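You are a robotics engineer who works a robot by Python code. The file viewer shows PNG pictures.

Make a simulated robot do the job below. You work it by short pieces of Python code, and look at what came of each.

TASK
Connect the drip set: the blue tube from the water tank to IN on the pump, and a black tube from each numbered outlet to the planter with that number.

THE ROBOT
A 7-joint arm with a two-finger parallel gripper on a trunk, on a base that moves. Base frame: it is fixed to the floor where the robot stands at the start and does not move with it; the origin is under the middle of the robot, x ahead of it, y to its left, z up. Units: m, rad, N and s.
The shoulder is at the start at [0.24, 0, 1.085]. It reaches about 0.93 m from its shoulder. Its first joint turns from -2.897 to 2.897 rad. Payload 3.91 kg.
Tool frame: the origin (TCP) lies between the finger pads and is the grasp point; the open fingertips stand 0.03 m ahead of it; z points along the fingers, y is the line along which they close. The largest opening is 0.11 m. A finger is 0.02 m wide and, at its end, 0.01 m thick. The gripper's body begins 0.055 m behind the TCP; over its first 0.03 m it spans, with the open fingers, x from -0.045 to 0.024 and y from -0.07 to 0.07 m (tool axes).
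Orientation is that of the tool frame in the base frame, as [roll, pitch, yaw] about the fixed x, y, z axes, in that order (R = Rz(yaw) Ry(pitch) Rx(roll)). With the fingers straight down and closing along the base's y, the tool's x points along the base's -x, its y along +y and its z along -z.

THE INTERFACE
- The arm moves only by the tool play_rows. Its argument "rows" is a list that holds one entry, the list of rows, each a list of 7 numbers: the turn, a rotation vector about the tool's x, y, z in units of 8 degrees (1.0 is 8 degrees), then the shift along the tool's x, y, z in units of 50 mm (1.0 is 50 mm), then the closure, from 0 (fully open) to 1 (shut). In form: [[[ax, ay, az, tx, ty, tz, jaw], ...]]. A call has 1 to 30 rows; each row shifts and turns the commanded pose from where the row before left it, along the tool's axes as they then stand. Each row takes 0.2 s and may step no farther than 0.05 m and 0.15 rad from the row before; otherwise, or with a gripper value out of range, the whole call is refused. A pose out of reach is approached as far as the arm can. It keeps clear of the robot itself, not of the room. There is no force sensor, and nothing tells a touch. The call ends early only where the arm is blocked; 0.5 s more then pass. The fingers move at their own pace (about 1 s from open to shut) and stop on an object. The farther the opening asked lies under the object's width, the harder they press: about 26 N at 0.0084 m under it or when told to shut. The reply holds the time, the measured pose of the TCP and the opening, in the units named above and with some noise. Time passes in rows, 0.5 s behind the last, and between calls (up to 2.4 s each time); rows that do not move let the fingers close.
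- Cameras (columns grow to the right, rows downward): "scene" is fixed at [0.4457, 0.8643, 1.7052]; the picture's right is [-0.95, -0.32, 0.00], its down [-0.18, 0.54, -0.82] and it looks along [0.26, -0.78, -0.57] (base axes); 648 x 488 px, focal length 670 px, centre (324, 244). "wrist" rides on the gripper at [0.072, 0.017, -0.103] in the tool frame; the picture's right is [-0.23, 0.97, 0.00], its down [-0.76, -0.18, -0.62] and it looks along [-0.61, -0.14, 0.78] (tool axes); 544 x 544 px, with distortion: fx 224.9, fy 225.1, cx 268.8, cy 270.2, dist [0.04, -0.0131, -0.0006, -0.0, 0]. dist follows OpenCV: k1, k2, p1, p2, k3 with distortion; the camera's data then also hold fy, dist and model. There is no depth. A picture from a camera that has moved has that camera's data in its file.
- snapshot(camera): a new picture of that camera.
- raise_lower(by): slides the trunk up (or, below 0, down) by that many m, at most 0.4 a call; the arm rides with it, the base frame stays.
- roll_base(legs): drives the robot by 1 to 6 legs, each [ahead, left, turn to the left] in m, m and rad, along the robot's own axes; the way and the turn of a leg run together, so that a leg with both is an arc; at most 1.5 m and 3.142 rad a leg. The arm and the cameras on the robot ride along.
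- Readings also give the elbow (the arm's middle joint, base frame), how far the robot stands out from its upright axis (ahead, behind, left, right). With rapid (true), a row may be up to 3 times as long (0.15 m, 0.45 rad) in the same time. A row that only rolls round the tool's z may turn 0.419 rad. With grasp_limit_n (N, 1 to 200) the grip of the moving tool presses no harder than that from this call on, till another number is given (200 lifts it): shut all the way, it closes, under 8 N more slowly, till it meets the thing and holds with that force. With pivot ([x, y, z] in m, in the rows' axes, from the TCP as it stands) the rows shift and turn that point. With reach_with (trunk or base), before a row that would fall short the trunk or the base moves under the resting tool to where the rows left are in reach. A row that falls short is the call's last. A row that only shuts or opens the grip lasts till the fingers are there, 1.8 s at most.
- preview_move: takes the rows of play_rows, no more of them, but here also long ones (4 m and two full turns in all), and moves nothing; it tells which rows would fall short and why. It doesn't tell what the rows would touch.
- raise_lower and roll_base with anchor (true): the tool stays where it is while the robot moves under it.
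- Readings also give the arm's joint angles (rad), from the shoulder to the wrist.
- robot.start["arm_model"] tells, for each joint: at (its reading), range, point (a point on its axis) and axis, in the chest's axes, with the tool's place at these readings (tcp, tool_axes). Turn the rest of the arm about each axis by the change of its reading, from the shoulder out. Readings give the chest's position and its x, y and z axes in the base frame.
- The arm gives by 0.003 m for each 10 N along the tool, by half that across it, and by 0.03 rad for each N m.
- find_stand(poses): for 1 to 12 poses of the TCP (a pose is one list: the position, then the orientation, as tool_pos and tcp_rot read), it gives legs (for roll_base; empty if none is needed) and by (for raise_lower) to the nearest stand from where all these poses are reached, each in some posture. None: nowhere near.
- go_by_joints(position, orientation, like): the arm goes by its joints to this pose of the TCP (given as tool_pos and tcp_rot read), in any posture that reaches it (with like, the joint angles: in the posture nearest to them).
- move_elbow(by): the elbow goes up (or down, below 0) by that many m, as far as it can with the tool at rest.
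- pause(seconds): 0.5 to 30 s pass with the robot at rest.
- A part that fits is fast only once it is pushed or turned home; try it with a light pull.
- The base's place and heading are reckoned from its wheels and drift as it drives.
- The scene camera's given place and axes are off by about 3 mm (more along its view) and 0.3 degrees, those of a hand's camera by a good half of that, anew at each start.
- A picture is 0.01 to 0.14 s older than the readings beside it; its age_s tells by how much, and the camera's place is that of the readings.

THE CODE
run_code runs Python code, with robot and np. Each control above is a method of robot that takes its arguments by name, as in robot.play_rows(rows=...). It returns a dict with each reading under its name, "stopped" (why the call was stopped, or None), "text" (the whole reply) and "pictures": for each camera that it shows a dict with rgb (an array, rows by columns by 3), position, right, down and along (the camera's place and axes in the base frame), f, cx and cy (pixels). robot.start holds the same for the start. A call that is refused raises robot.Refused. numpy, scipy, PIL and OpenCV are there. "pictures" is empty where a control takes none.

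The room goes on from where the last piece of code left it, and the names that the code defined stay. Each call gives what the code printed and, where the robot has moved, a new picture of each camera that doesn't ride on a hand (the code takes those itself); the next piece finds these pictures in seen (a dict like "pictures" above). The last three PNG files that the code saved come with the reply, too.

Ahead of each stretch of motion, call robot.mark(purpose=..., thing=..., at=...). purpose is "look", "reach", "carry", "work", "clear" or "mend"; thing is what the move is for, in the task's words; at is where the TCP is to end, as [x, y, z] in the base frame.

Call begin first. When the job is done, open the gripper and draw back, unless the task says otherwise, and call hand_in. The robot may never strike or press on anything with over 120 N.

Request:
begin()

```text
The code runs in /workdir/runs/start0.
time_s: 0.0
tool_pos: [0.4492, 0.1732, 1.1551]
tcp_rot: [3.139, 0.001, 3.14]
finger_gap: 0.1102
joint angles: [0.531, 1.888, -0.834, 2.211, -0.84, 1.902, -1.21]
elbow: [0.5415, -0.1476, 1.2195]
trunk travel left (down, up): [-0.6, 0.082]
robot x, y, heading: [-0.0002, 0.0003, -0.002]
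stands out: [0.618, 0.34, 0.34, 0.34]
chest position: [0.1398, -0.0009, 1.0856]
chest axes: [[1.0, 0.0, 0.0], [0.0, 1.0, 0.0], [0.0, 0.0, 1.0]]
at 0 s; pictures: scene
```

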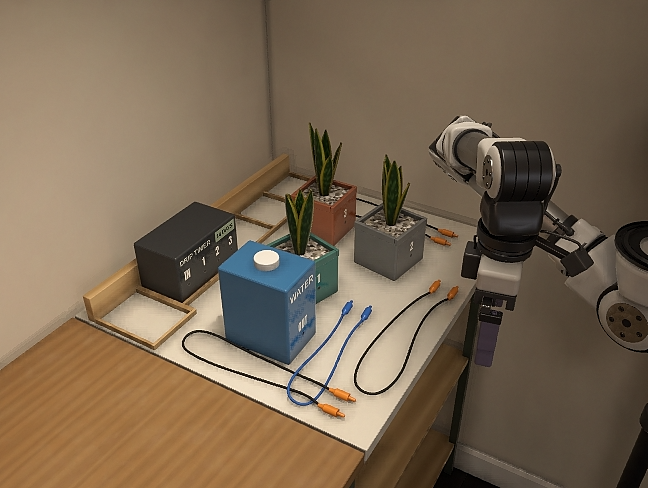

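```python
import numpy as np, cv2
from PIL import Image
s=robot.start
for k,v in s.items():
    if k!='pictures': print(k,':',v)
for k,p in s['pictures'].items():
    print(k,{a:b for a,b in p.items() if a!='rgb'})
r=robot.snapshot(camera='wrist')
print(r.keys()); print(r['text'])
p=r['pictures']['wrist']; print({a:b for a,b in p.items() if a!='rgb'})
Image.fromarray(p['rgb']).resize((1088,1088),Image.LANCZOS).save('w0.png')
sc=s['pictures']['scene']['rgb']
Image.fromarray(sc[110:450,70:490]).resize((1680,1360),Image.LANCZOS).save('s0.png')
```

```text
stopped : None
text : time_s: 0.0
tool_pos: [0.4492, 0.1732, 1.1551]
tcp_rot: [3.139, 0.001, 3.14]
finger_gap: 0.1102
joint angles: [0.531, 1.888, -0.834, 2.211, -0.84, 1.902, -1.21]
elbow: [0.5415, -0.1476, 1.2195]
trunk travel left (down, up): [-0.6, 0.082]
robot x, y, heading: [-0.0002, 0.0003, -0.002]
stands out: [0.618, 0.34, 0.34, 0.34]
chest position: [0.1398, -0.0009, 1.0856]
chest axes: [[1.0, 0.0, 0.0], [0.0, 1.0, 0.0], [0.0, 0.0, 1.0]]
time_s : 0.0
tool_pos : [0.4492, 0.1732, 1.1551]
tcp_rot : [3.139, 0.001, 3.14]
finger_gap : 0.1102
joint angles : [0.531, 1.888, -0.834, 2.211, -0.84, 1.902, -1.21]
elbow : [0.5415, -0.1476, 1.2195]
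trunk travel left (down, up) : [-0.6, 0.082]
robot x, y, heading : [-0.0002, 0.0003, -0.002]
stands out : [0.618, 0.34, 0.34, 0.34]
chest position : [0.1398, -0.0009, 1.0856]
chest axes : [[1.0, 0.0, 0.0], [0.0, 1.0, 0.0], [0.0, 0.0, 1.0]]
arm_model : {'at': [0.52971, 1.88862, -0.83462, 2.21116, -0.8402, 1.90171, -1.20969], 'range': [[-2.86234, 2.86234], [-1.15192, 2.16421], [-2.56563, 2.56563], [0.03491, 2.56563], [-2.86234, 2.86234], [-2.00713, 2.00713], [-3.00197, 3.00197]], 'point': [[0.1, 0.0, 0.1], [0.1, 0.0, 0.0], [0.1885, -0.0518, 0.0337], [0.4019, -0.1465, 0.135], [0.3906, -0.0425, 0.1947], [0.3087, 0.1741, 0.2742], [0.3087, 0.1741, 0.2042]], 'axis': [[0.0, 0.0, -1.0], [-0.5053, -0.8629, 0.0], [0.8197, -0.48, 0.3125], [-0.5391, -0.4625, 0.7039], [-0.3347, 0.8846, 0.3248], [-0.9354, -0.3537, -0.0007], [0.0007, 0.0001, -1.0]], 'slides': [False, False, False, False, False, False, False], 'tcp': [0.3088, 0.1741, 0.0692], 'tool_axes': [[-1.0, -0.0004, -0.0007], [-0.0004, 1.0, 0.0001], [0.0007, 0.0001, -1.0]]}
scene {'position': array([0.4457, 0.8643, 1.7052]), 'right': array([-0.9469, -0.3216,  0.    ]), 'down': array([-0.1836,  0.5406, -0.821 ]), 'along': array([ 0.264 , -0.7774, -0.571 ]), 'f': 670.4, 'cx': 324.0, 'cy': 244.0, 'age_s': 0.089}
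wrist {'position': array([0.3763, 0.1919, 1.2573]), 'right': array([ 2.281e-01,  9.736e-01, -2.000e-04]), 'down': array([ 0.7613, -0.1782,  0.6236]), 'along': array([ 0.6071, -0.1424, -0.7818]), 'f': 224.9, 'cx': 268.8, 'cy': 270.2, 'fy': 225.1, 'dist': array([ 0.04  , -0.0131, -0.0006, -0.    ,  0.    ]), 'model': 'radial', 'age_s': 0.057}
dict_keys(['stopped', 'text', 'taken', 'pictures'])
taken
{'position': array([0.3763, 0.1919, 1.2573]), 'right': array([ 2.281e-01,  9.736e-01, -2.000e-04]), 'down': array([ 0.7613, -0.1782,  0.6236]), 'along': array([ 0.6071, -0.1424, -0.7818]), 'f': 224.9, 'cx': 268.8, 'cy': 270.2, 'fy': 225.1, 'dist': array([ 0.04  , -0.0131, -0.0006, -0.    ,  0.    ]), 'model': 'radial', 'age_s': 0.057}
at 0 s; pictures: w0.png, s0.png
```

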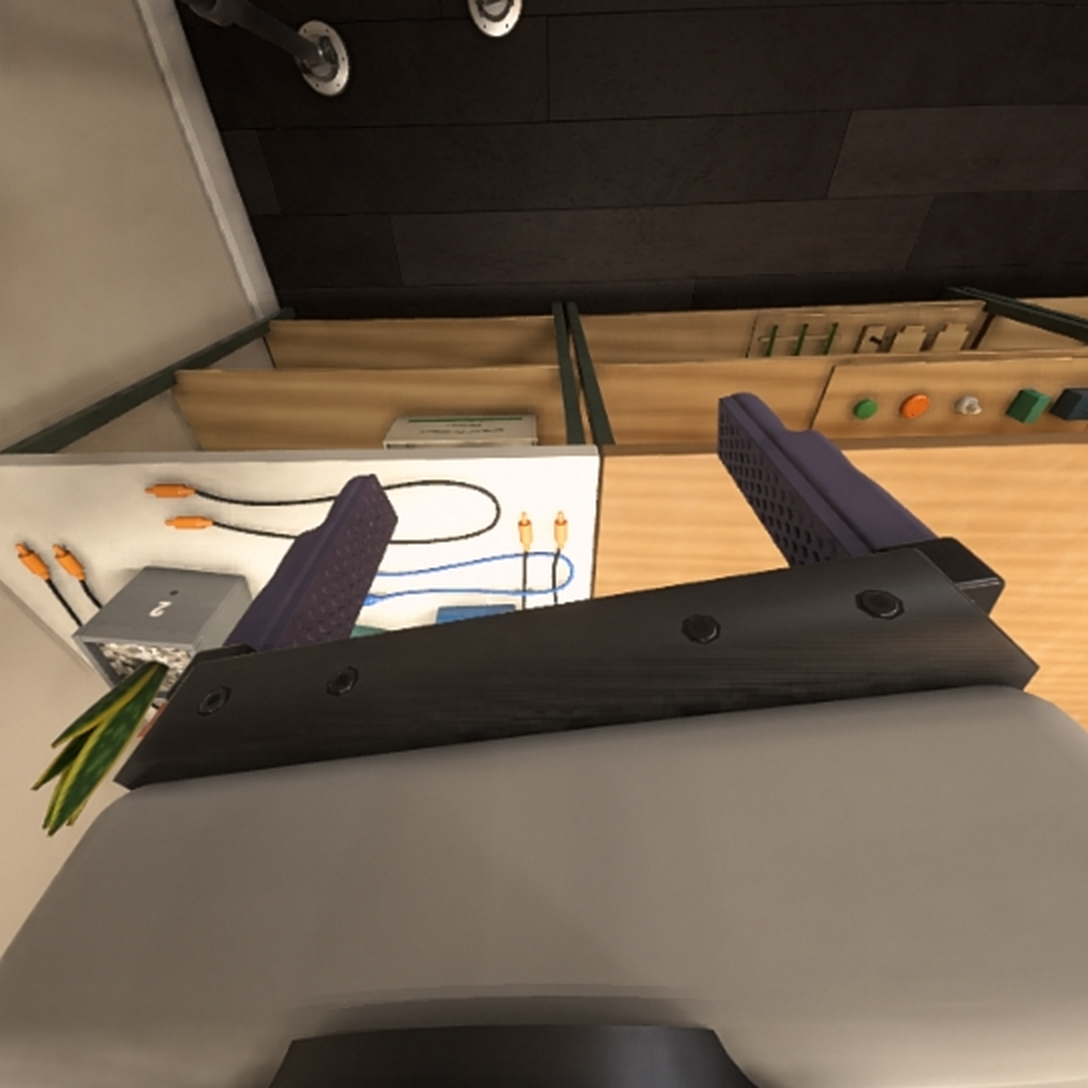

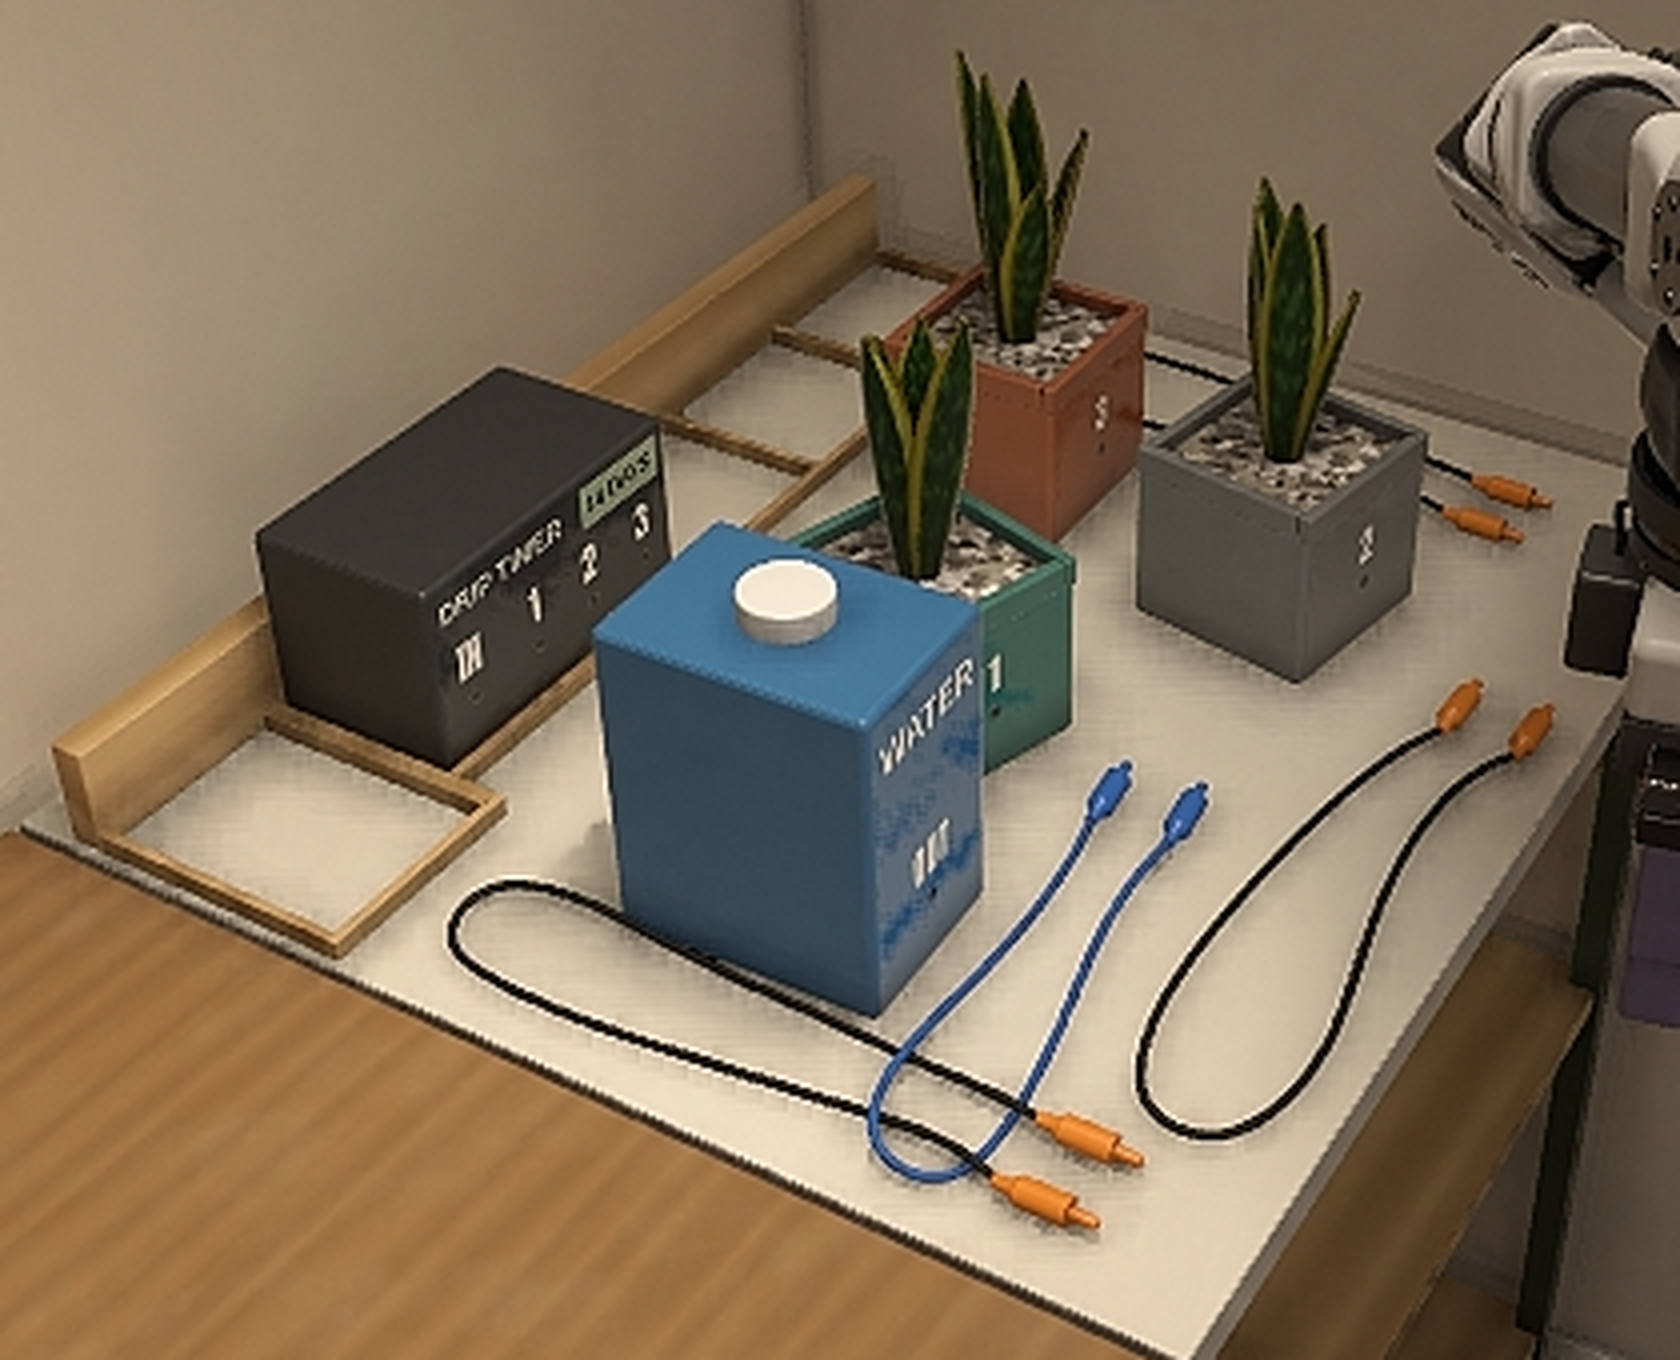

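```python
from scipy.spatial.transform import Rotation as Rot
def snap(cam,n=6):
    ims=[];ps=[]
    for i in range(n):
        p=robot.snapshot(camera=cam)['pictures'][cam]; ims.append(p['rgb'].astype(float)); ps.append(p)
    q=dict(ps[-1]); q['rgb']=np.clip(np.mean(ims,0),0,255).astype(np.uint8)
    for k in ['position','right','down','along']:
        q[k]=np.mean([p[k] for p in ps],0)
    return q
def KD(p):
    K=np.array([[p['f'],0,p['cx']],[0,p.get('fy',p['f']),p['cy']],[0,0,1.]]); D=np.array(p.get('dist',np.zeros(5)),float)
    return K,D
def Rc(p):
    M=np.array([p['right'],p['down'],p['along']]).T
    U,_,Vt=np.linalg.svd(M); return U@Vt
def ray(p,u,v):
    K,D=KD(p)
    n=cv2.undistortPointsIter(np.array([[[u,v]]],float),K,D,None,None,(cv2.TERM_CRITERIA_COUNT|cv2.TERM_CRITERIA_EPS,50,1e-9))[0,0]
    d=Rc(p)@np.array([n[0],n[1],1]); return np.array(p['position']),d/np.linalg.norm(d)
def proj(p,X):
    K,D=KD(p); X=np.atleast_2d(np.array(X,float))
    c=(X-p['position'])@Rc(p)
    return cv2.projectPoints(c.reshape(-1,1,3),np.zeros(3),np.zeros(3),K,D)[0].reshape(-1,2)
def onz(p,u,v,z):
    o,d=ray(p,u,v); return o+d*(z-o[2])/d[2]
def onplane(p,u,v,P,n):
    o,d=ray(p,u,v); return o+d*np.dot(np.array(P)-o,n)/np.dot(d,n)
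def tri(obs):
    A=np.zeros((3,3));b=np.zeros(3);rs=[]
    for p,u,v in obs:
        o,d=ray(p,u,v); M=np.eye(3)-np.outer(d,d); A+=M;b+=M@o;rs.append((o,d))
    X=np.linalg.solve(A,b)
    return X,[float(np.linalg.norm(np.cross(X-o,d))) for o,d in rs]
def crop(p,x0,y0,x1,y1,s,name,pts=None,gamma=1.0,step=10):
    im=p['rgb'][y0:y1,x0:x1]
    if gamma!=1: im=(255*(im/255.)**gamma).astype(np.uint8)
    im=cv2.resize(im,None,fx=s,fy=s,interpolation=cv2.INTER_CUBIC).copy()
    for x in range((x0+step-1)//step*step,x1,step):
        X=int((x-x0+.5)*s); cv2.line(im,(X,0),(X,8),(255,255,0),1); cv2.putText(im,str(x),(X-12,20),0,0.4,(255,255,0),1)
    for y in range((y0+step-1)//step*step,y1,step):
        Y=int((y-y0+.5)*s); cv2.line(im,(0,Y),(8,Y),(255,255,0),1); cv2.putText(im,str(y),(10,Y+4),0,0.4,(255,255,0),1)
    if pts is not None:
        for u,v in pts:
            cv2.drawMarker(im,(int(round((u-x0+.5)*s)),int(round((v-y0+.5)*s))),(255,0,255),cv2.MARKER_CROSS,9,1)
    if name: Image.fromarray(im).save(name)
    return im
np.set_printoptions(precision=4,suppress=True)
S0=snap('scene',12); W0=snap('wrist',12)
crop(S0,130,190,330,370,7,'a.png',gamma=0.7)
crop(S0,300,170,480,330,8,'b.png',gamma=0.8)
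crop(W0,0,215,310,350,5,'c.png')
```

```text
at 0 s; pictures: a.png, b.png, c.png
```

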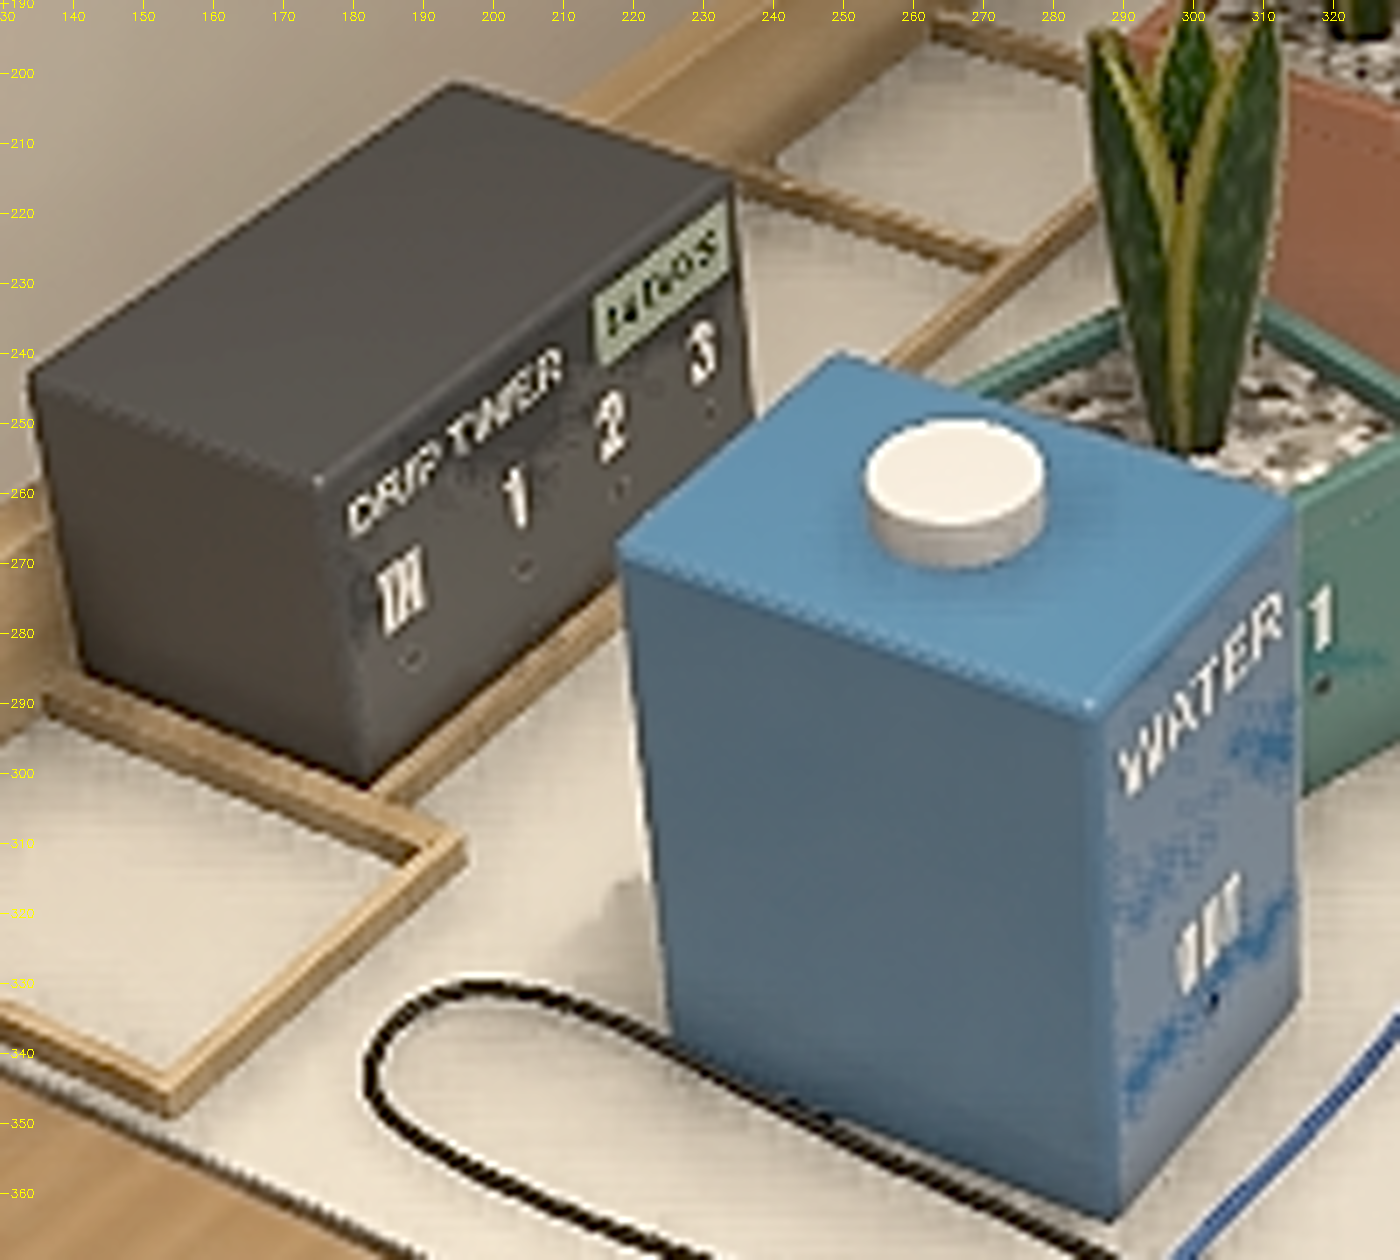

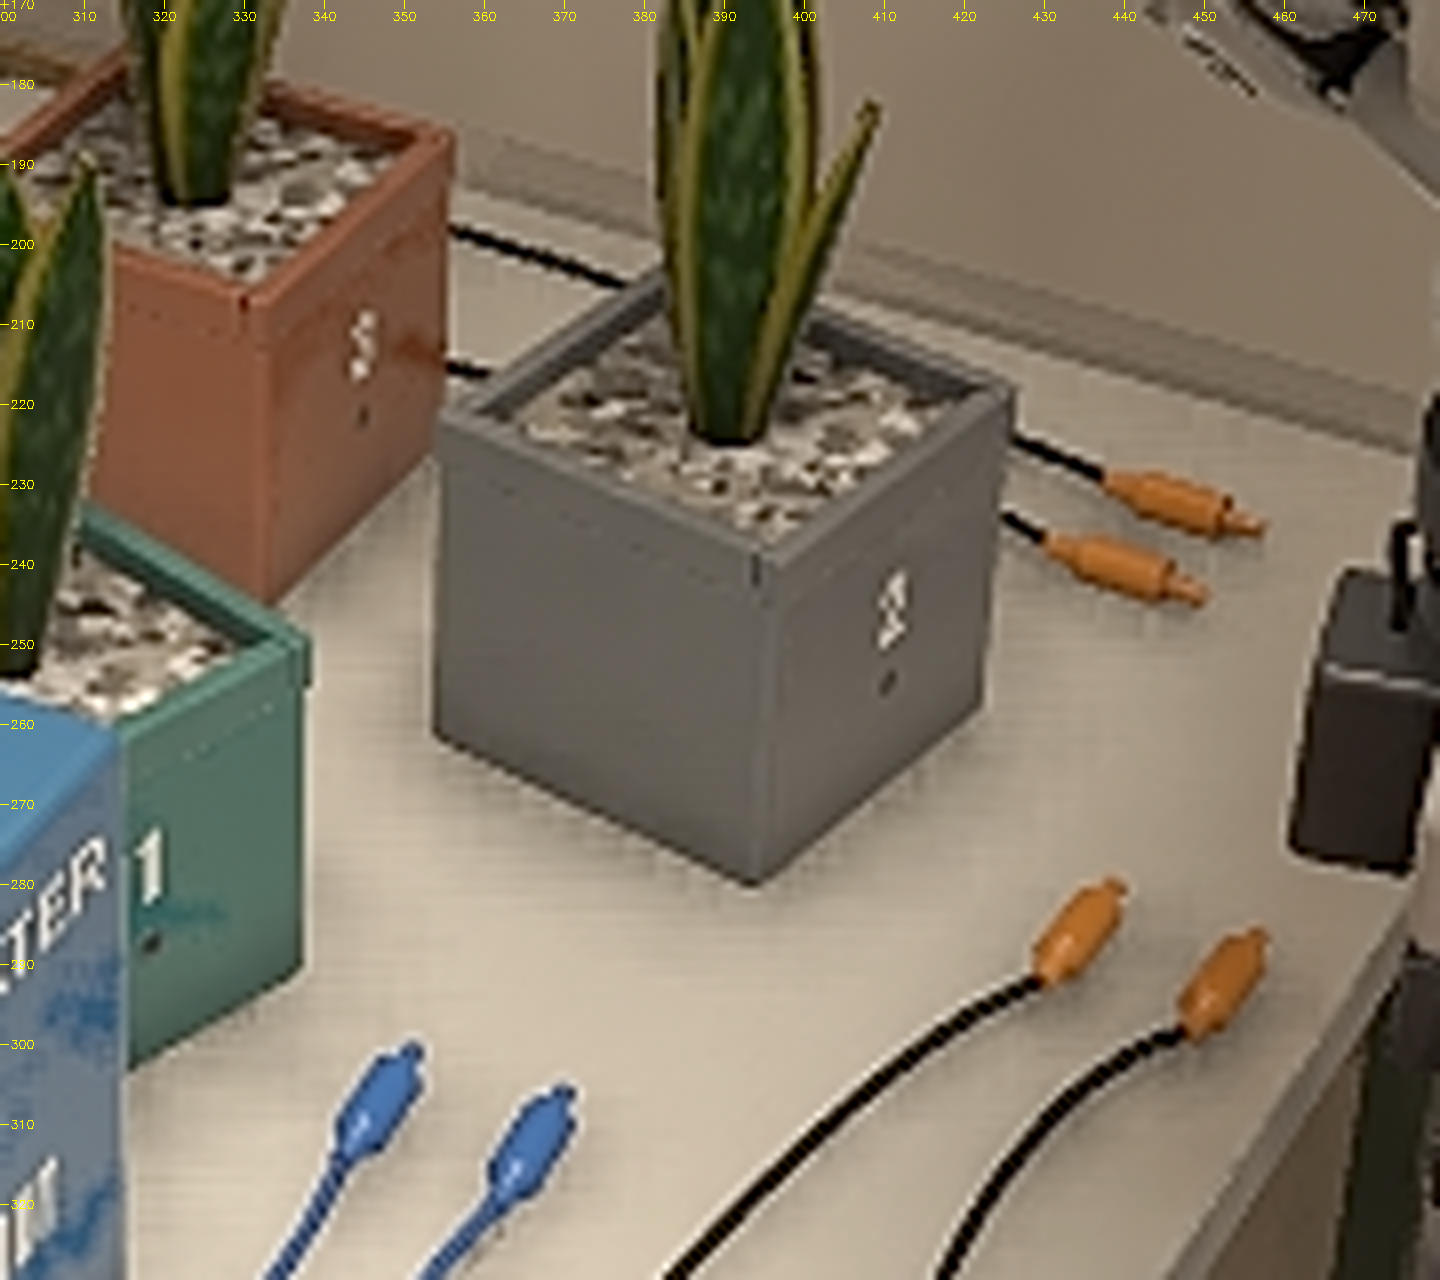

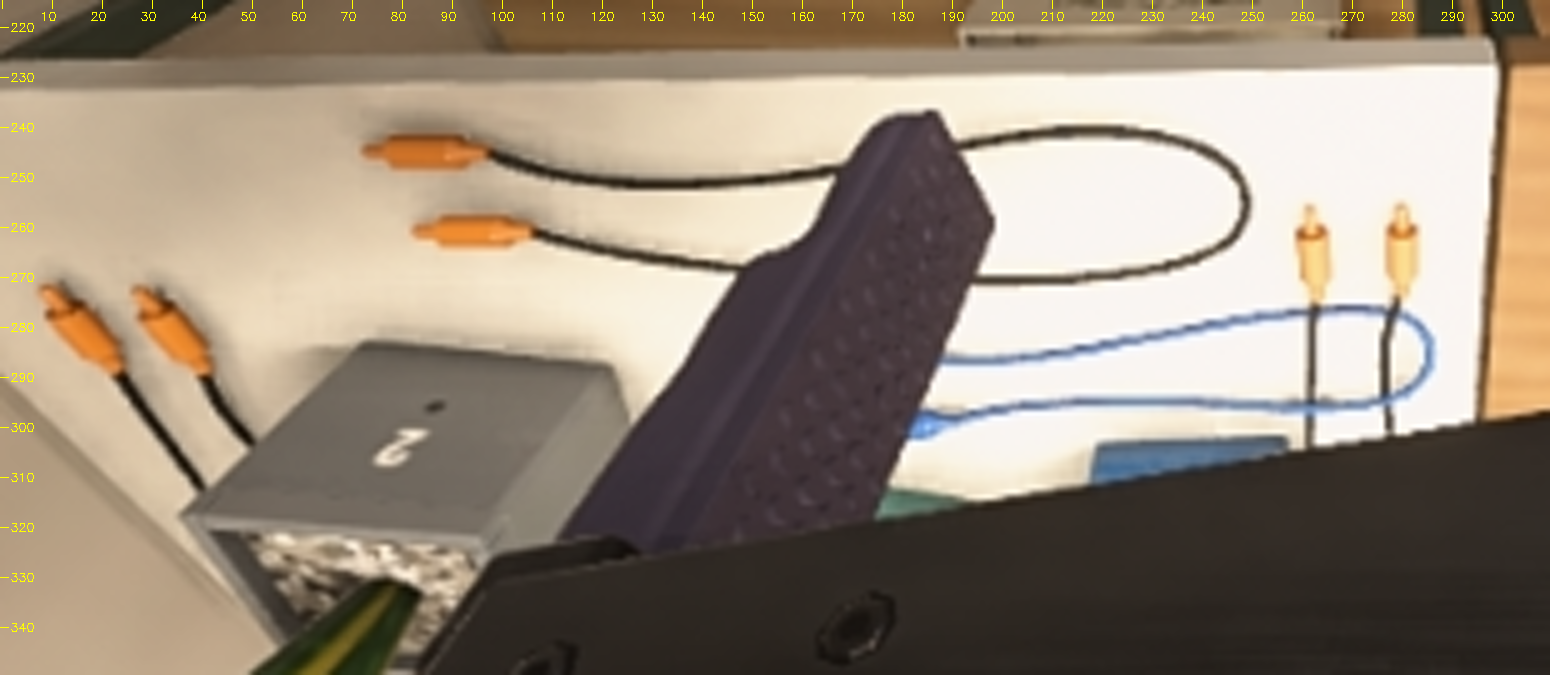

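```python
crop(S0,270,290,400,440,9,'a.png')
pairs={'hole2':((410.4,254.8),(86.4,295.8)),
'pl2 bot near corner':((393.5,280),(121.5,287.8)),
'pl2 bot far corner':((422,258),(72,283)),
'pl2 top far':((426,218),(36,317.5)),
'B far1 tip':((457.5,235.5),(8.8,272)),
'B far2 tip':((450.3,244),(27.3,272)),
'B far1 tail':((437.2,229.2),(23.3,288.8)),
'B far2 tail':((429.7,237),(40.8,289.3)),
'Bmid1 tail':((447.7,298.7),(97,245.3)),
'Bmid2 tail':((429.8,292),(106,261)),
'Bmid1 tip':((457,286),(72.3,244.8)),
'Bmid2 tip':((439.5,280),(82.3,260.8)),
}
for k,(a,b) in pairs.items():
    print(k,*tri([(S0,*a),(W0,*b)]))
```

```text
hole2 [ 0.645  -0.2975  0.8762] [0.007179857200034224, 0.007179857200034256]
pl2 bot near corner [ 0.6688 -0.2495  0.8365] [0.0062521385801175165, 0.006252138580117702]
pl2 bot far corner [ 0.6276 -0.35    0.8368] [0.008046812738123783, 0.008046812738123804]
pl2 top far [ 0.6239 -0.3387  0.9492] [0.008108872917508798, 0.008108872917508905]
B far1 tip [ 0.5651 -0.4537  0.8433] [0.007624337903930337, 0.007624337903930378]
B far2 tip [ 0.5763 -0.4216  0.8381] [0.007463166188111803, 0.007463166188111841]
B far1 tail [ 0.6141 -0.4636  0.845 ] [0.008406096312735858, 0.008406096312735919]
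B far2 tail [ 0.6252 -0.4276  0.8436] [0.008138064461216274, 0.008138064461216237]
Bmid1 tail [ 0.5504 -0.2306  0.8301] [0.005302497872113133, 0.005302497872112672]
Bmid2 tail [ 0.5882 -0.2326  0.8368] [0.005543664786091086, 0.00554366478609122]
Bmid1 tip [ 0.5393 -0.2844  0.8262] [0.005554955358029434, 0.005554955358029236]
Bmid2 tip [ 0.5771 -0.2842  0.8342] [0.006496198937704243, 0.006496198937704452]
at 0 s; pictures: a.png
```

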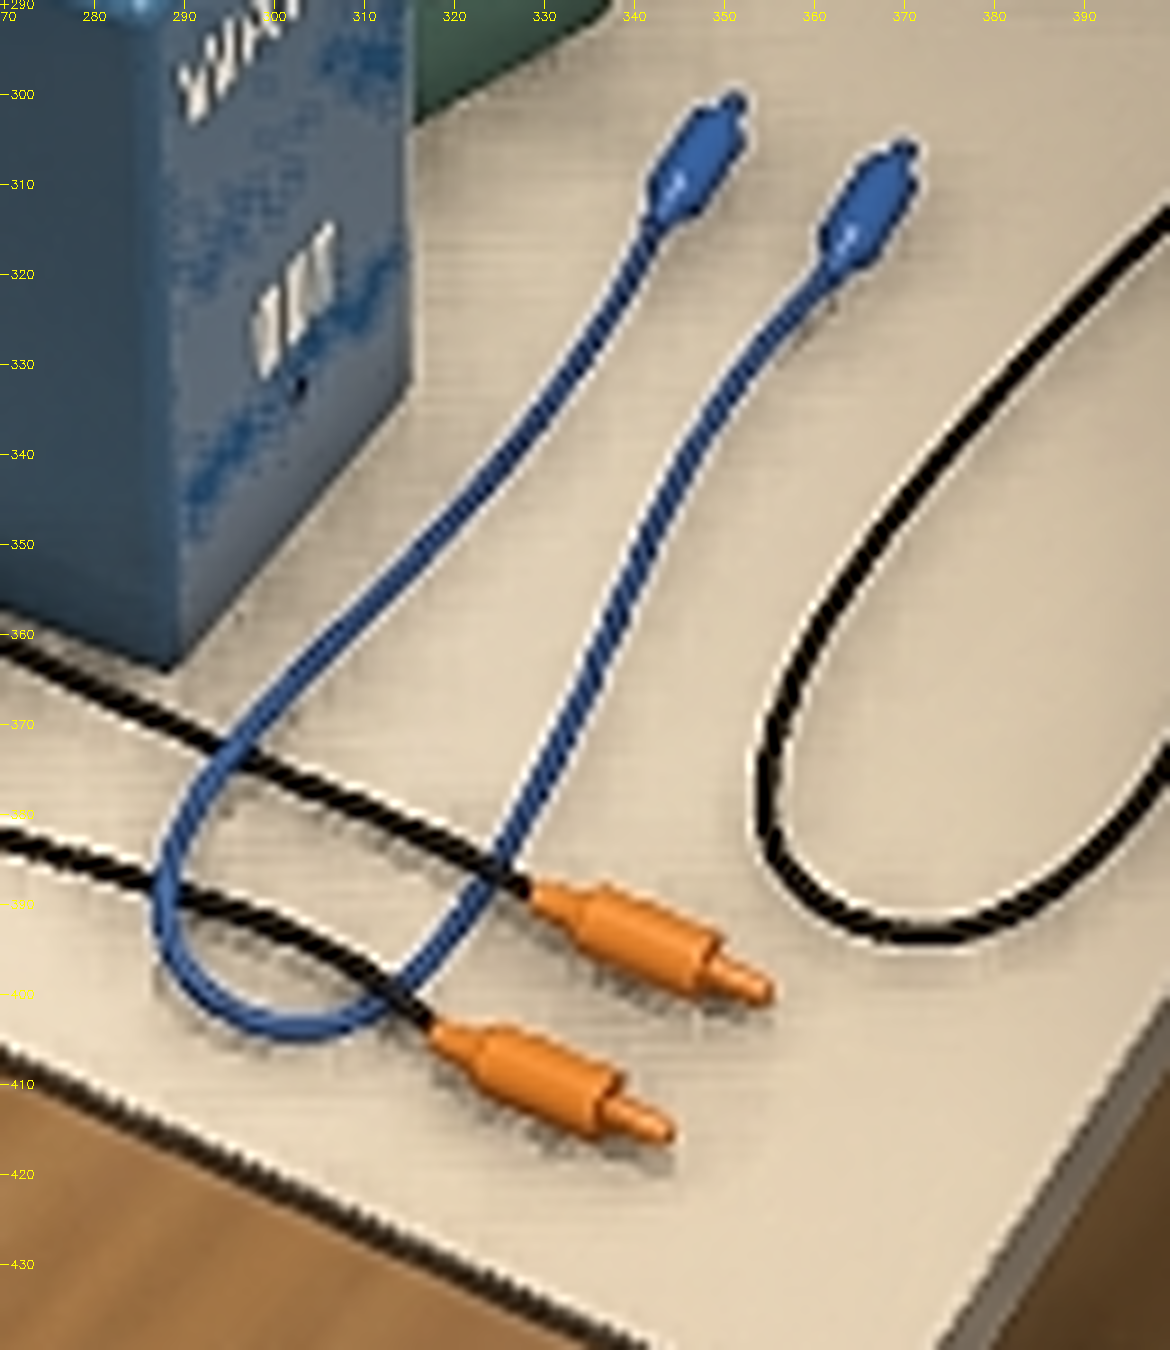

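```python
pairs.update({'Bn1 tip':((355.3,400),(261.4,255.6)),'Bn2 tip':((344.4,415.6),(279.6,255.3)),
'Bn1 tail':((328.5,388.5),(262.5,275)),'Bn2 tail':((317.5,403.5),(279,273.7)),
'tank near':((288.3,364),(257,302)),'tank far':((315.3,333),(219,303)),
'blue1 tail':((342.5,314.5),(191,298.7))})
for k,(a,b) in pairs.items():
    print(k,*tri([(S0,*a),(W0,*b)]))
def topview(p,z,x0=0.45,x1=1.2,y0=-0.6,y1=0.3,res=0.0007):
    xs=np.arange(x1,x0,-res); ys=np.arange(y1,y0,-res)
    X,Y=np.meshgrid(xs,ys,indexing='ij')
    P=np.stack([X.ravel(),Y.ravel(),np.full(X.size,z)],1)
    uv=proj(p,P).reshape(X.shape+(2,)).astype(np.float32)
    im=cv2.remap(p['rgb'],uv[...,0],uv[...,1],cv2.INTER_CUBIC).copy()
    for x in np.arange(np.ceil(x0*20)/20,x1,0.05):
        r=int((x1-x)/res); cv2.line(im,(0,r),(12,r),(255,0,0),1); cv2.putText(im,'%.2f'%x,(14,r+4),0,0.45,(255,0,0),1)
        for y in np.arange(np.ceil(y0*20)/20,y1,0.05):
            cv2.drawMarker(im,(int((y1-y)/res),r),(255,0,0),cv2.MARKER_CROSS,5,1)
    for y in np.arange(np.ceil(y0*20)/20,y1,0.05):
        c=int((y1-y)/res); cv2.putText(im,'%.2f'%y,(c-18,14),0,0.45,(255,0,0),1)
    return im
Image.fromarray(topview(S0,0.83)).save('a.png')
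```

```text
hole2 [ 0.645  -0.2975  0.8762] [0.007179857200034224, 0.007179857200034256]
pl2 bot near corner [ 0.6688 -0.2495  0.8365] [0.0062521385801175165, 0.006252138580117702]
pl2 bot far corner [ 0.6276 -0.35    0.8368] [0.008046812738123783, 0.008046812738123804]
pl2 top far [ 0.6239 -0.3387  0.9492] [0.008108872917508798, 0.008108872917508905]
B far1 tip [ 0.5651 -0.4537  0.8433] [0.007624337903930337, 0.007624337903930378]
B far2 tip [ 0.5763 -0.4216  0.8381] [0.007463166188111803, 0.007463166188111841]
B far1 tail [ 0.6141 -0.4636  0.845 ] [0.008406096312735858, 0.008406096312735919]
B far2 tail [ 0.6252 -0.4276  0.8436] [0.008138064461216274, 0.008138064461216237]
Bmid1 tail [ 0.5504 -0.2306  0.8301] [0.005302497872113133, 0.005302497872112672]
Bmid2 tail [ 0.5882 -0.2326  0.8368] [0.005543664786091086, 0.00554366478609122]
Bmid1 tip [ 0.5393 -0.2844  0.8262] [0.005554955358029434, 0.005554955358029236]
Bmid2 tip [ 0.5771 -0.2842  0.8342] [0.006496198937704243, 0.006496198937704452]
Bn1 tip [0.647  0.1124 0.8486] [0.002660211789401442, 0.002660211789401465]
Bn2 tip [0.654  0.1518 0.8503] [0.002745050162671835, 0.0027450501626717417]
Bn1 tail [0.6981 0.1027 0.8508] [0.004072391505239278, 0.00407239150523921]
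Bn2 tail [0.7046 0.1404 0.8499] [0.003298900933814701, 0.0032989009338145366]
tank near [0.7858 0.0662 0.8475] [0.004668419866303864, 0.004668419866303835]
tank far [ 0.769  -0.032   0.8437] [0.005893369548095038, 0.005893369548095233]
blue1 tail [ 0.7338 -0.0931  0.8488] [0.00513464264644478, 0.005134642646444846]
at 0 s; pictures: a.png
```

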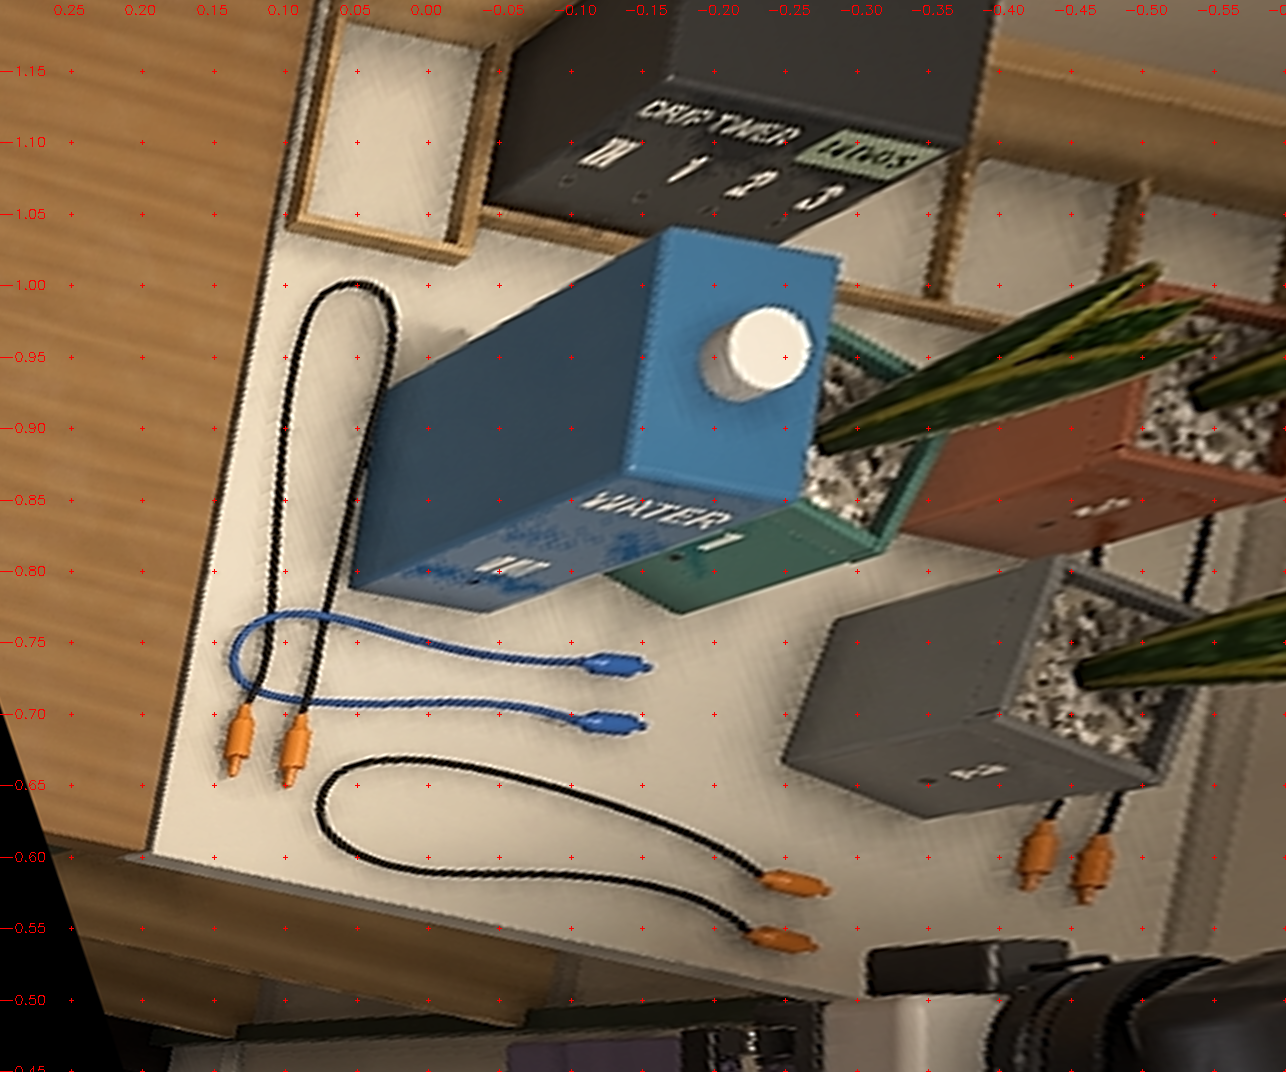

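```python
def Rtool(r): return Rot.from_euler('xyz',r['tcp_rot']).as_matrix()
R0=Rtool(robot.start); P0=np.array(robot.start['tool_pos'])
def t2b(X,P=P0,R=R0): return np.atleast_2d(X)@R.T+P
im=crop(S0,420,105,648,385,5,None,gamma=0.6)
def draw(im,p,X,x0,y0,s,col=(255,0,255),closed=True):
    uv=proj(p,X); q=np.round((uv-[x0,y0]+.5)*s).astype(np.int32)
    cv2.polylines(im,[q.reshape(-1,1,2)],closed,col,1,cv2.LINE_AA)
for z in (-0.055,-0.085):
    draw(im,S0,t2b([[-.045,-.07,z],[.024,-.07,z],[.024,.07,z],[-.045,.07,z]]),420,105,5)
for sy in (-1,1):
    draw(im,S0,t2b([[-.01,sy*.055,.03],[.01,sy*.055,.03],[.01,sy*.065,.03],[-.01,sy*.065,.03]]),420,105,5,(0,255,0))
draw(im,S0,t2b([[0,0,0.03],[0,0,-.205]]),420,105,5,(0,255,255))
draw(im,S0,t2b([[0,0,-.103],[0.072,0.017,-.103]]),420,105,5,(0,255,255))
Image.fromarray(im).save('a.png')
print(onz(W0,162,29,0),onz(W0,247,5,0))
```

```text
[ 0.1225 -0.1651  0.    ] [0.1378 0.1662 0.    ]
at 0 s; pictures: a.png
```

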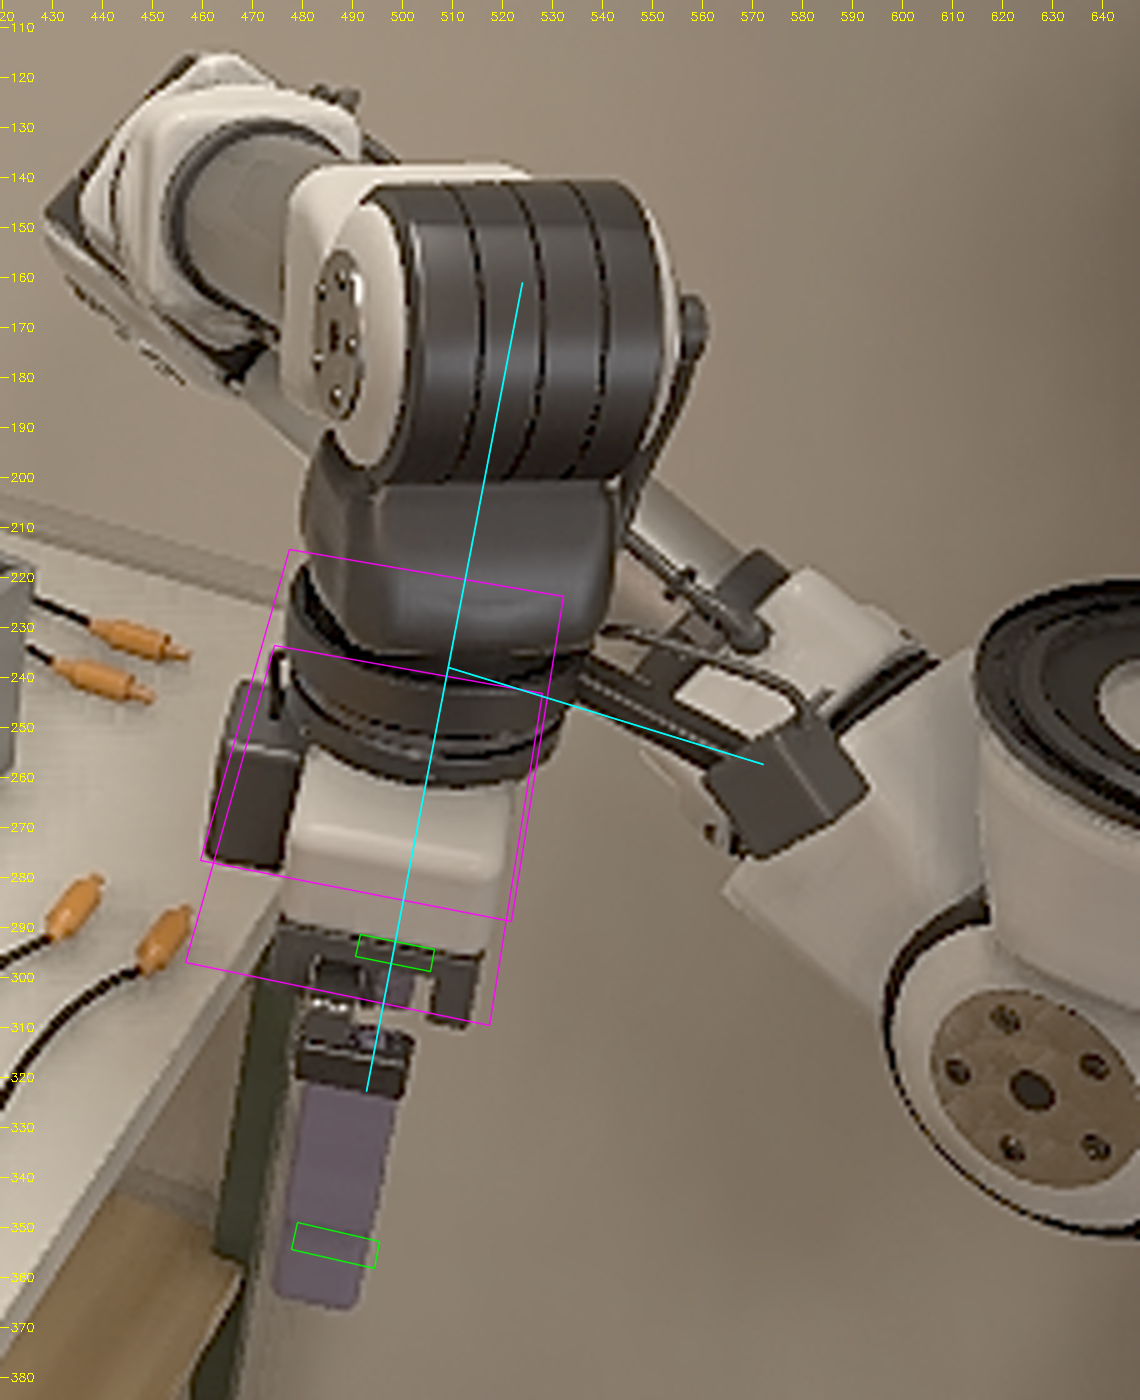

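```python
im=crop(W0,100,180,480,340,4,None,gamma=0.7)
for sy in (-1,1):
    draw(im,W0,t2b([[-.01,sy*.055,.03],[.01,sy*.055,.03],[.01,sy*.065,.03],[-.01,sy*.065,.03]]),100,180,4,(0,255,0))
    draw(im,W0,t2b([[-.01,sy*.055,.03],[.01,sy*.055,.03],[.01,sy*.055,-.03],[-.01,sy*.055,-.03]]),100,180,4,(0,255,255))
Image.fromarray(im).save('a.png')
print((W0['position']-P0)@R0, R0.T@Rc(W0))
```

```text
[ 0.0728  0.0188 -0.1022] [[-0.2265 -0.7621 -0.6065]
 [ 0.974  -0.1754 -0.1435]
 [ 0.003  -0.6232  0.782 ]]
at 0 s; pictures: a.png
```

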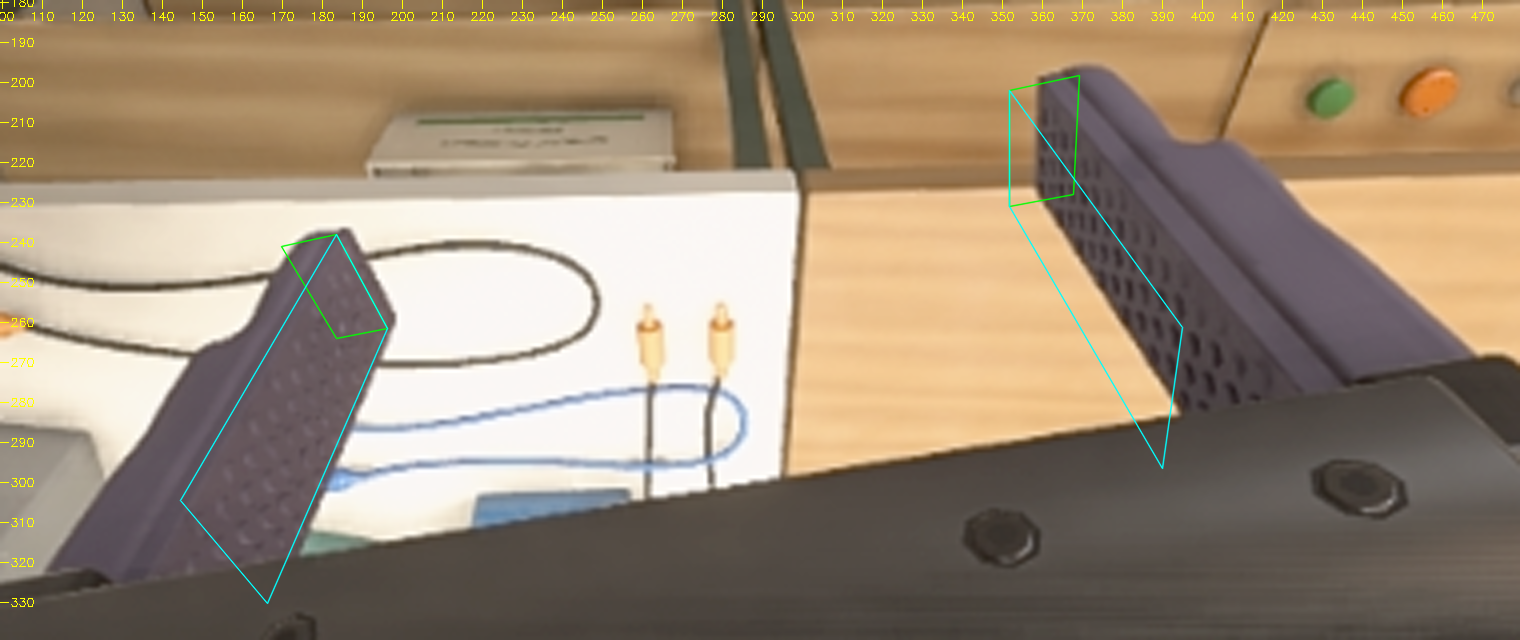

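```python
from scipy.optimize import least_squares
ws=[robot.snapshot(camera='wrist')['pictures']['wrist'] for i in range(3)]
print([w['position'] for w in ws],[w['along'] for w in ws])
am=robot.start['arm_model']
R0=np.array(am['tool_axes']).T; P0=np.array(am['tcp'])+[0.14,0,1.0853]
print((W0['position']-P0)@R0, R0.T@Rc(W0))
def corr(p,c):
    q=dict(p); R=Rc(p); R2=R@Rot.from_rotvec(c[3:6]).as_matrix()
    q['position']=np.array(p['position'])+R@c[:3]; q['right'],q['down'],q['along']=R2.T; return q
names=list(pairs)
zcls={k:('plug' if ('tip' in k or 'tail' in k) else 'tab' if ('bot' in k or 'tank' in k) else None) for k in names}
X0=np.array([tri([(S0,*pairs[k][0]),(W0,*pairs[k][1])])[0] for k in names])
fw=[([.01,-.0551,.03],(186,236.5)),([-.01,-.0551,.03],(198.3,259)),([.01,.0551,.03],(359,198.7)),([-.01,.0551,.03],(358.5,227.5))]
fs=[([-.0095,.065,.0295],(474.7,363.3)),([.0095,.065,.0295],(490.5,366.3))]
def res(x):
    cs,cw,zt=x[:6],x[6:12],x[12]; X=x[13:].reshape(-1,3); S=corr(S0,cs); W=corr(W0,cw)
    r=[cs/[.003,.003,.005,.0052,.0052,.0052],cw/[.0018,.0018,.0025,.003,.003,.003]]
    r.append(((proj(S,X)-[pairs[k][0] for k in names])/0.7).ravel()); r.append(((proj(W,X)-[pairs[k][1] for k in names])/0.7).ravel())
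    r.append([(X[i,2]-zt-(0.008 if zcls[k]=='plug' else 0))/0.0015 for i,k in enumerate(names) if zcls[k]])
    r.append(((proj(W,t2b([f[0] for f in fw],P0,R0))-[f[1] for f in fw])/0.7).ravel())
    r.append(((proj(S,t2b([f[0] for f in fs],P0,R0))-[f[1] for f in fs])/1.0).ravel())
    return np.concatenate(r)
sol=least_squares(res,np.r_[np.zeros(12),0.835,X0.ravel()],loss='soft_l1',x_scale=0.003)
x=sol.x; cs,cw,zt=x[:6].copy(),x[6:12].copy(),x[12]
print(cs,cw,zt,sol.cost, np.sqrt(np.diag(np.linalg.inv(sol.jac.T@sol.jac)))[:13])
for k,X in zip(names,x[13:].reshape(-1,3)): print(k,X)
print(np.round(res(x),1))
```

```text
[array([0.3763, 0.1919, 1.2573]), array([0.3763, 0.1919, 1.2573]), array([0.3763, 0.1919, 1.2573])] [array([ 0.6071, -0.1424, -0.7818]), array([ 0.6071, -0.1424, -0.7818]), array([ 0.6071, -0.1424, -0.7818])]
[ 0.0724  0.0178 -0.1028] [[-0.2285 -0.7616 -0.6065]
 [ 0.9735 -0.1784 -0.1427]
 [ 0.0005 -0.623   0.7822]]
[ 0.0009 -0.0035 -0.      0.0074  0.0046  0.0005] [-0.002   0.0003  0.0034  0.0001 -0.0006 -0.0013] 0.8568464379992148 7.570227916675821 [0.0023 0.0031 0.0047 0.003  0.0024 0.0035 0.0005 0.0005 0.0006 0.0026
 0.0028 0.0025 0.0025]
hole2 [ 0.6366 -0.2843  0.8954]
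pl2 bot near corner [ 0.6595 -0.2372  0.857 ]
pl2 bot far corner [ 0.6196 -0.3357  0.857 ]
pl2 top far [ 0.6193 -0.3349  0.96  ]
B far1 tip [ 0.5587 -0.4346  0.8648]
B far2 tip [ 0.568  -0.3963  0.8647]
B far1 tail [ 0.607  -0.4477  0.8647]
B far2 tail [ 0.6171 -0.4102  0.8647]
Bmid1 tail [ 0.5407 -0.203   0.8648]
Bmid2 tail [ 0.5786 -0.2119  0.8649]
Bmid1 tip [ 0.5294 -0.2498  0.8648]
Bmid2 tip [ 0.5673 -0.2588  0.8648]
Bn1 tip [0.6398 0.1118 0.8646]
Bn2 tip [0.6473 0.1495 0.8646]
Bn1 tail [0.6905 0.1015 0.8648]
Bn2 tail [0.697  0.1385 0.8643]
tank near [0.7788 0.0631 0.8577]
tank far [ 0.7604 -0.031   0.8571]
blue1 tail [ 0.7246 -0.0887  0.865 ]
[ 0.3 -1.2 -0.   1.4  0.9  0.1 -1.1  0.2  1.4  0.  -0.2 -0.4  0.  -0.
 -0.3  0.2 -0.2 -0.4  0.  -0.1 -0.1  0.5  0.3  0.3  0.3  0.   0.3 -0.
 -0.  -0.2 -0.1  0.1  0.2  0.   0.  -0.2  0.2  0.   0.1 -0.1 -0.1 -0.3
  0.3 -0.2 -0.4  0.3 -0.3 -0.2 -0.1  0.3  0.  -0.  -0.2 -0.1  0.1 -0.7
  0.  -0.  -0.2  0.3 -0.   0.5  0.1  0.3  0.1  0.2  0.1 -0.1 -0.1 -0.
  0.   0.2  0.1 -0.1  0.1  0.3  0.1  0.1  0.1 -0.3  0.4  0.3 -0.7 -0.5
 -0.1 -0.7 -0.2  0.1  0.1  0.1 -0.  -0.1 -0.1 -0.1 -0.   0.1 -0.1 -0.
 -0.2 -0.1 -0.  -0.4  0.5  0.2  0.1 -0.2 -1.   0.6  1.2 -0.2 -0.7 -0.3
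  1.   0.1 -0.4  0.   0.2]
at 0 s; pictures: none, as the robot has not moved
```

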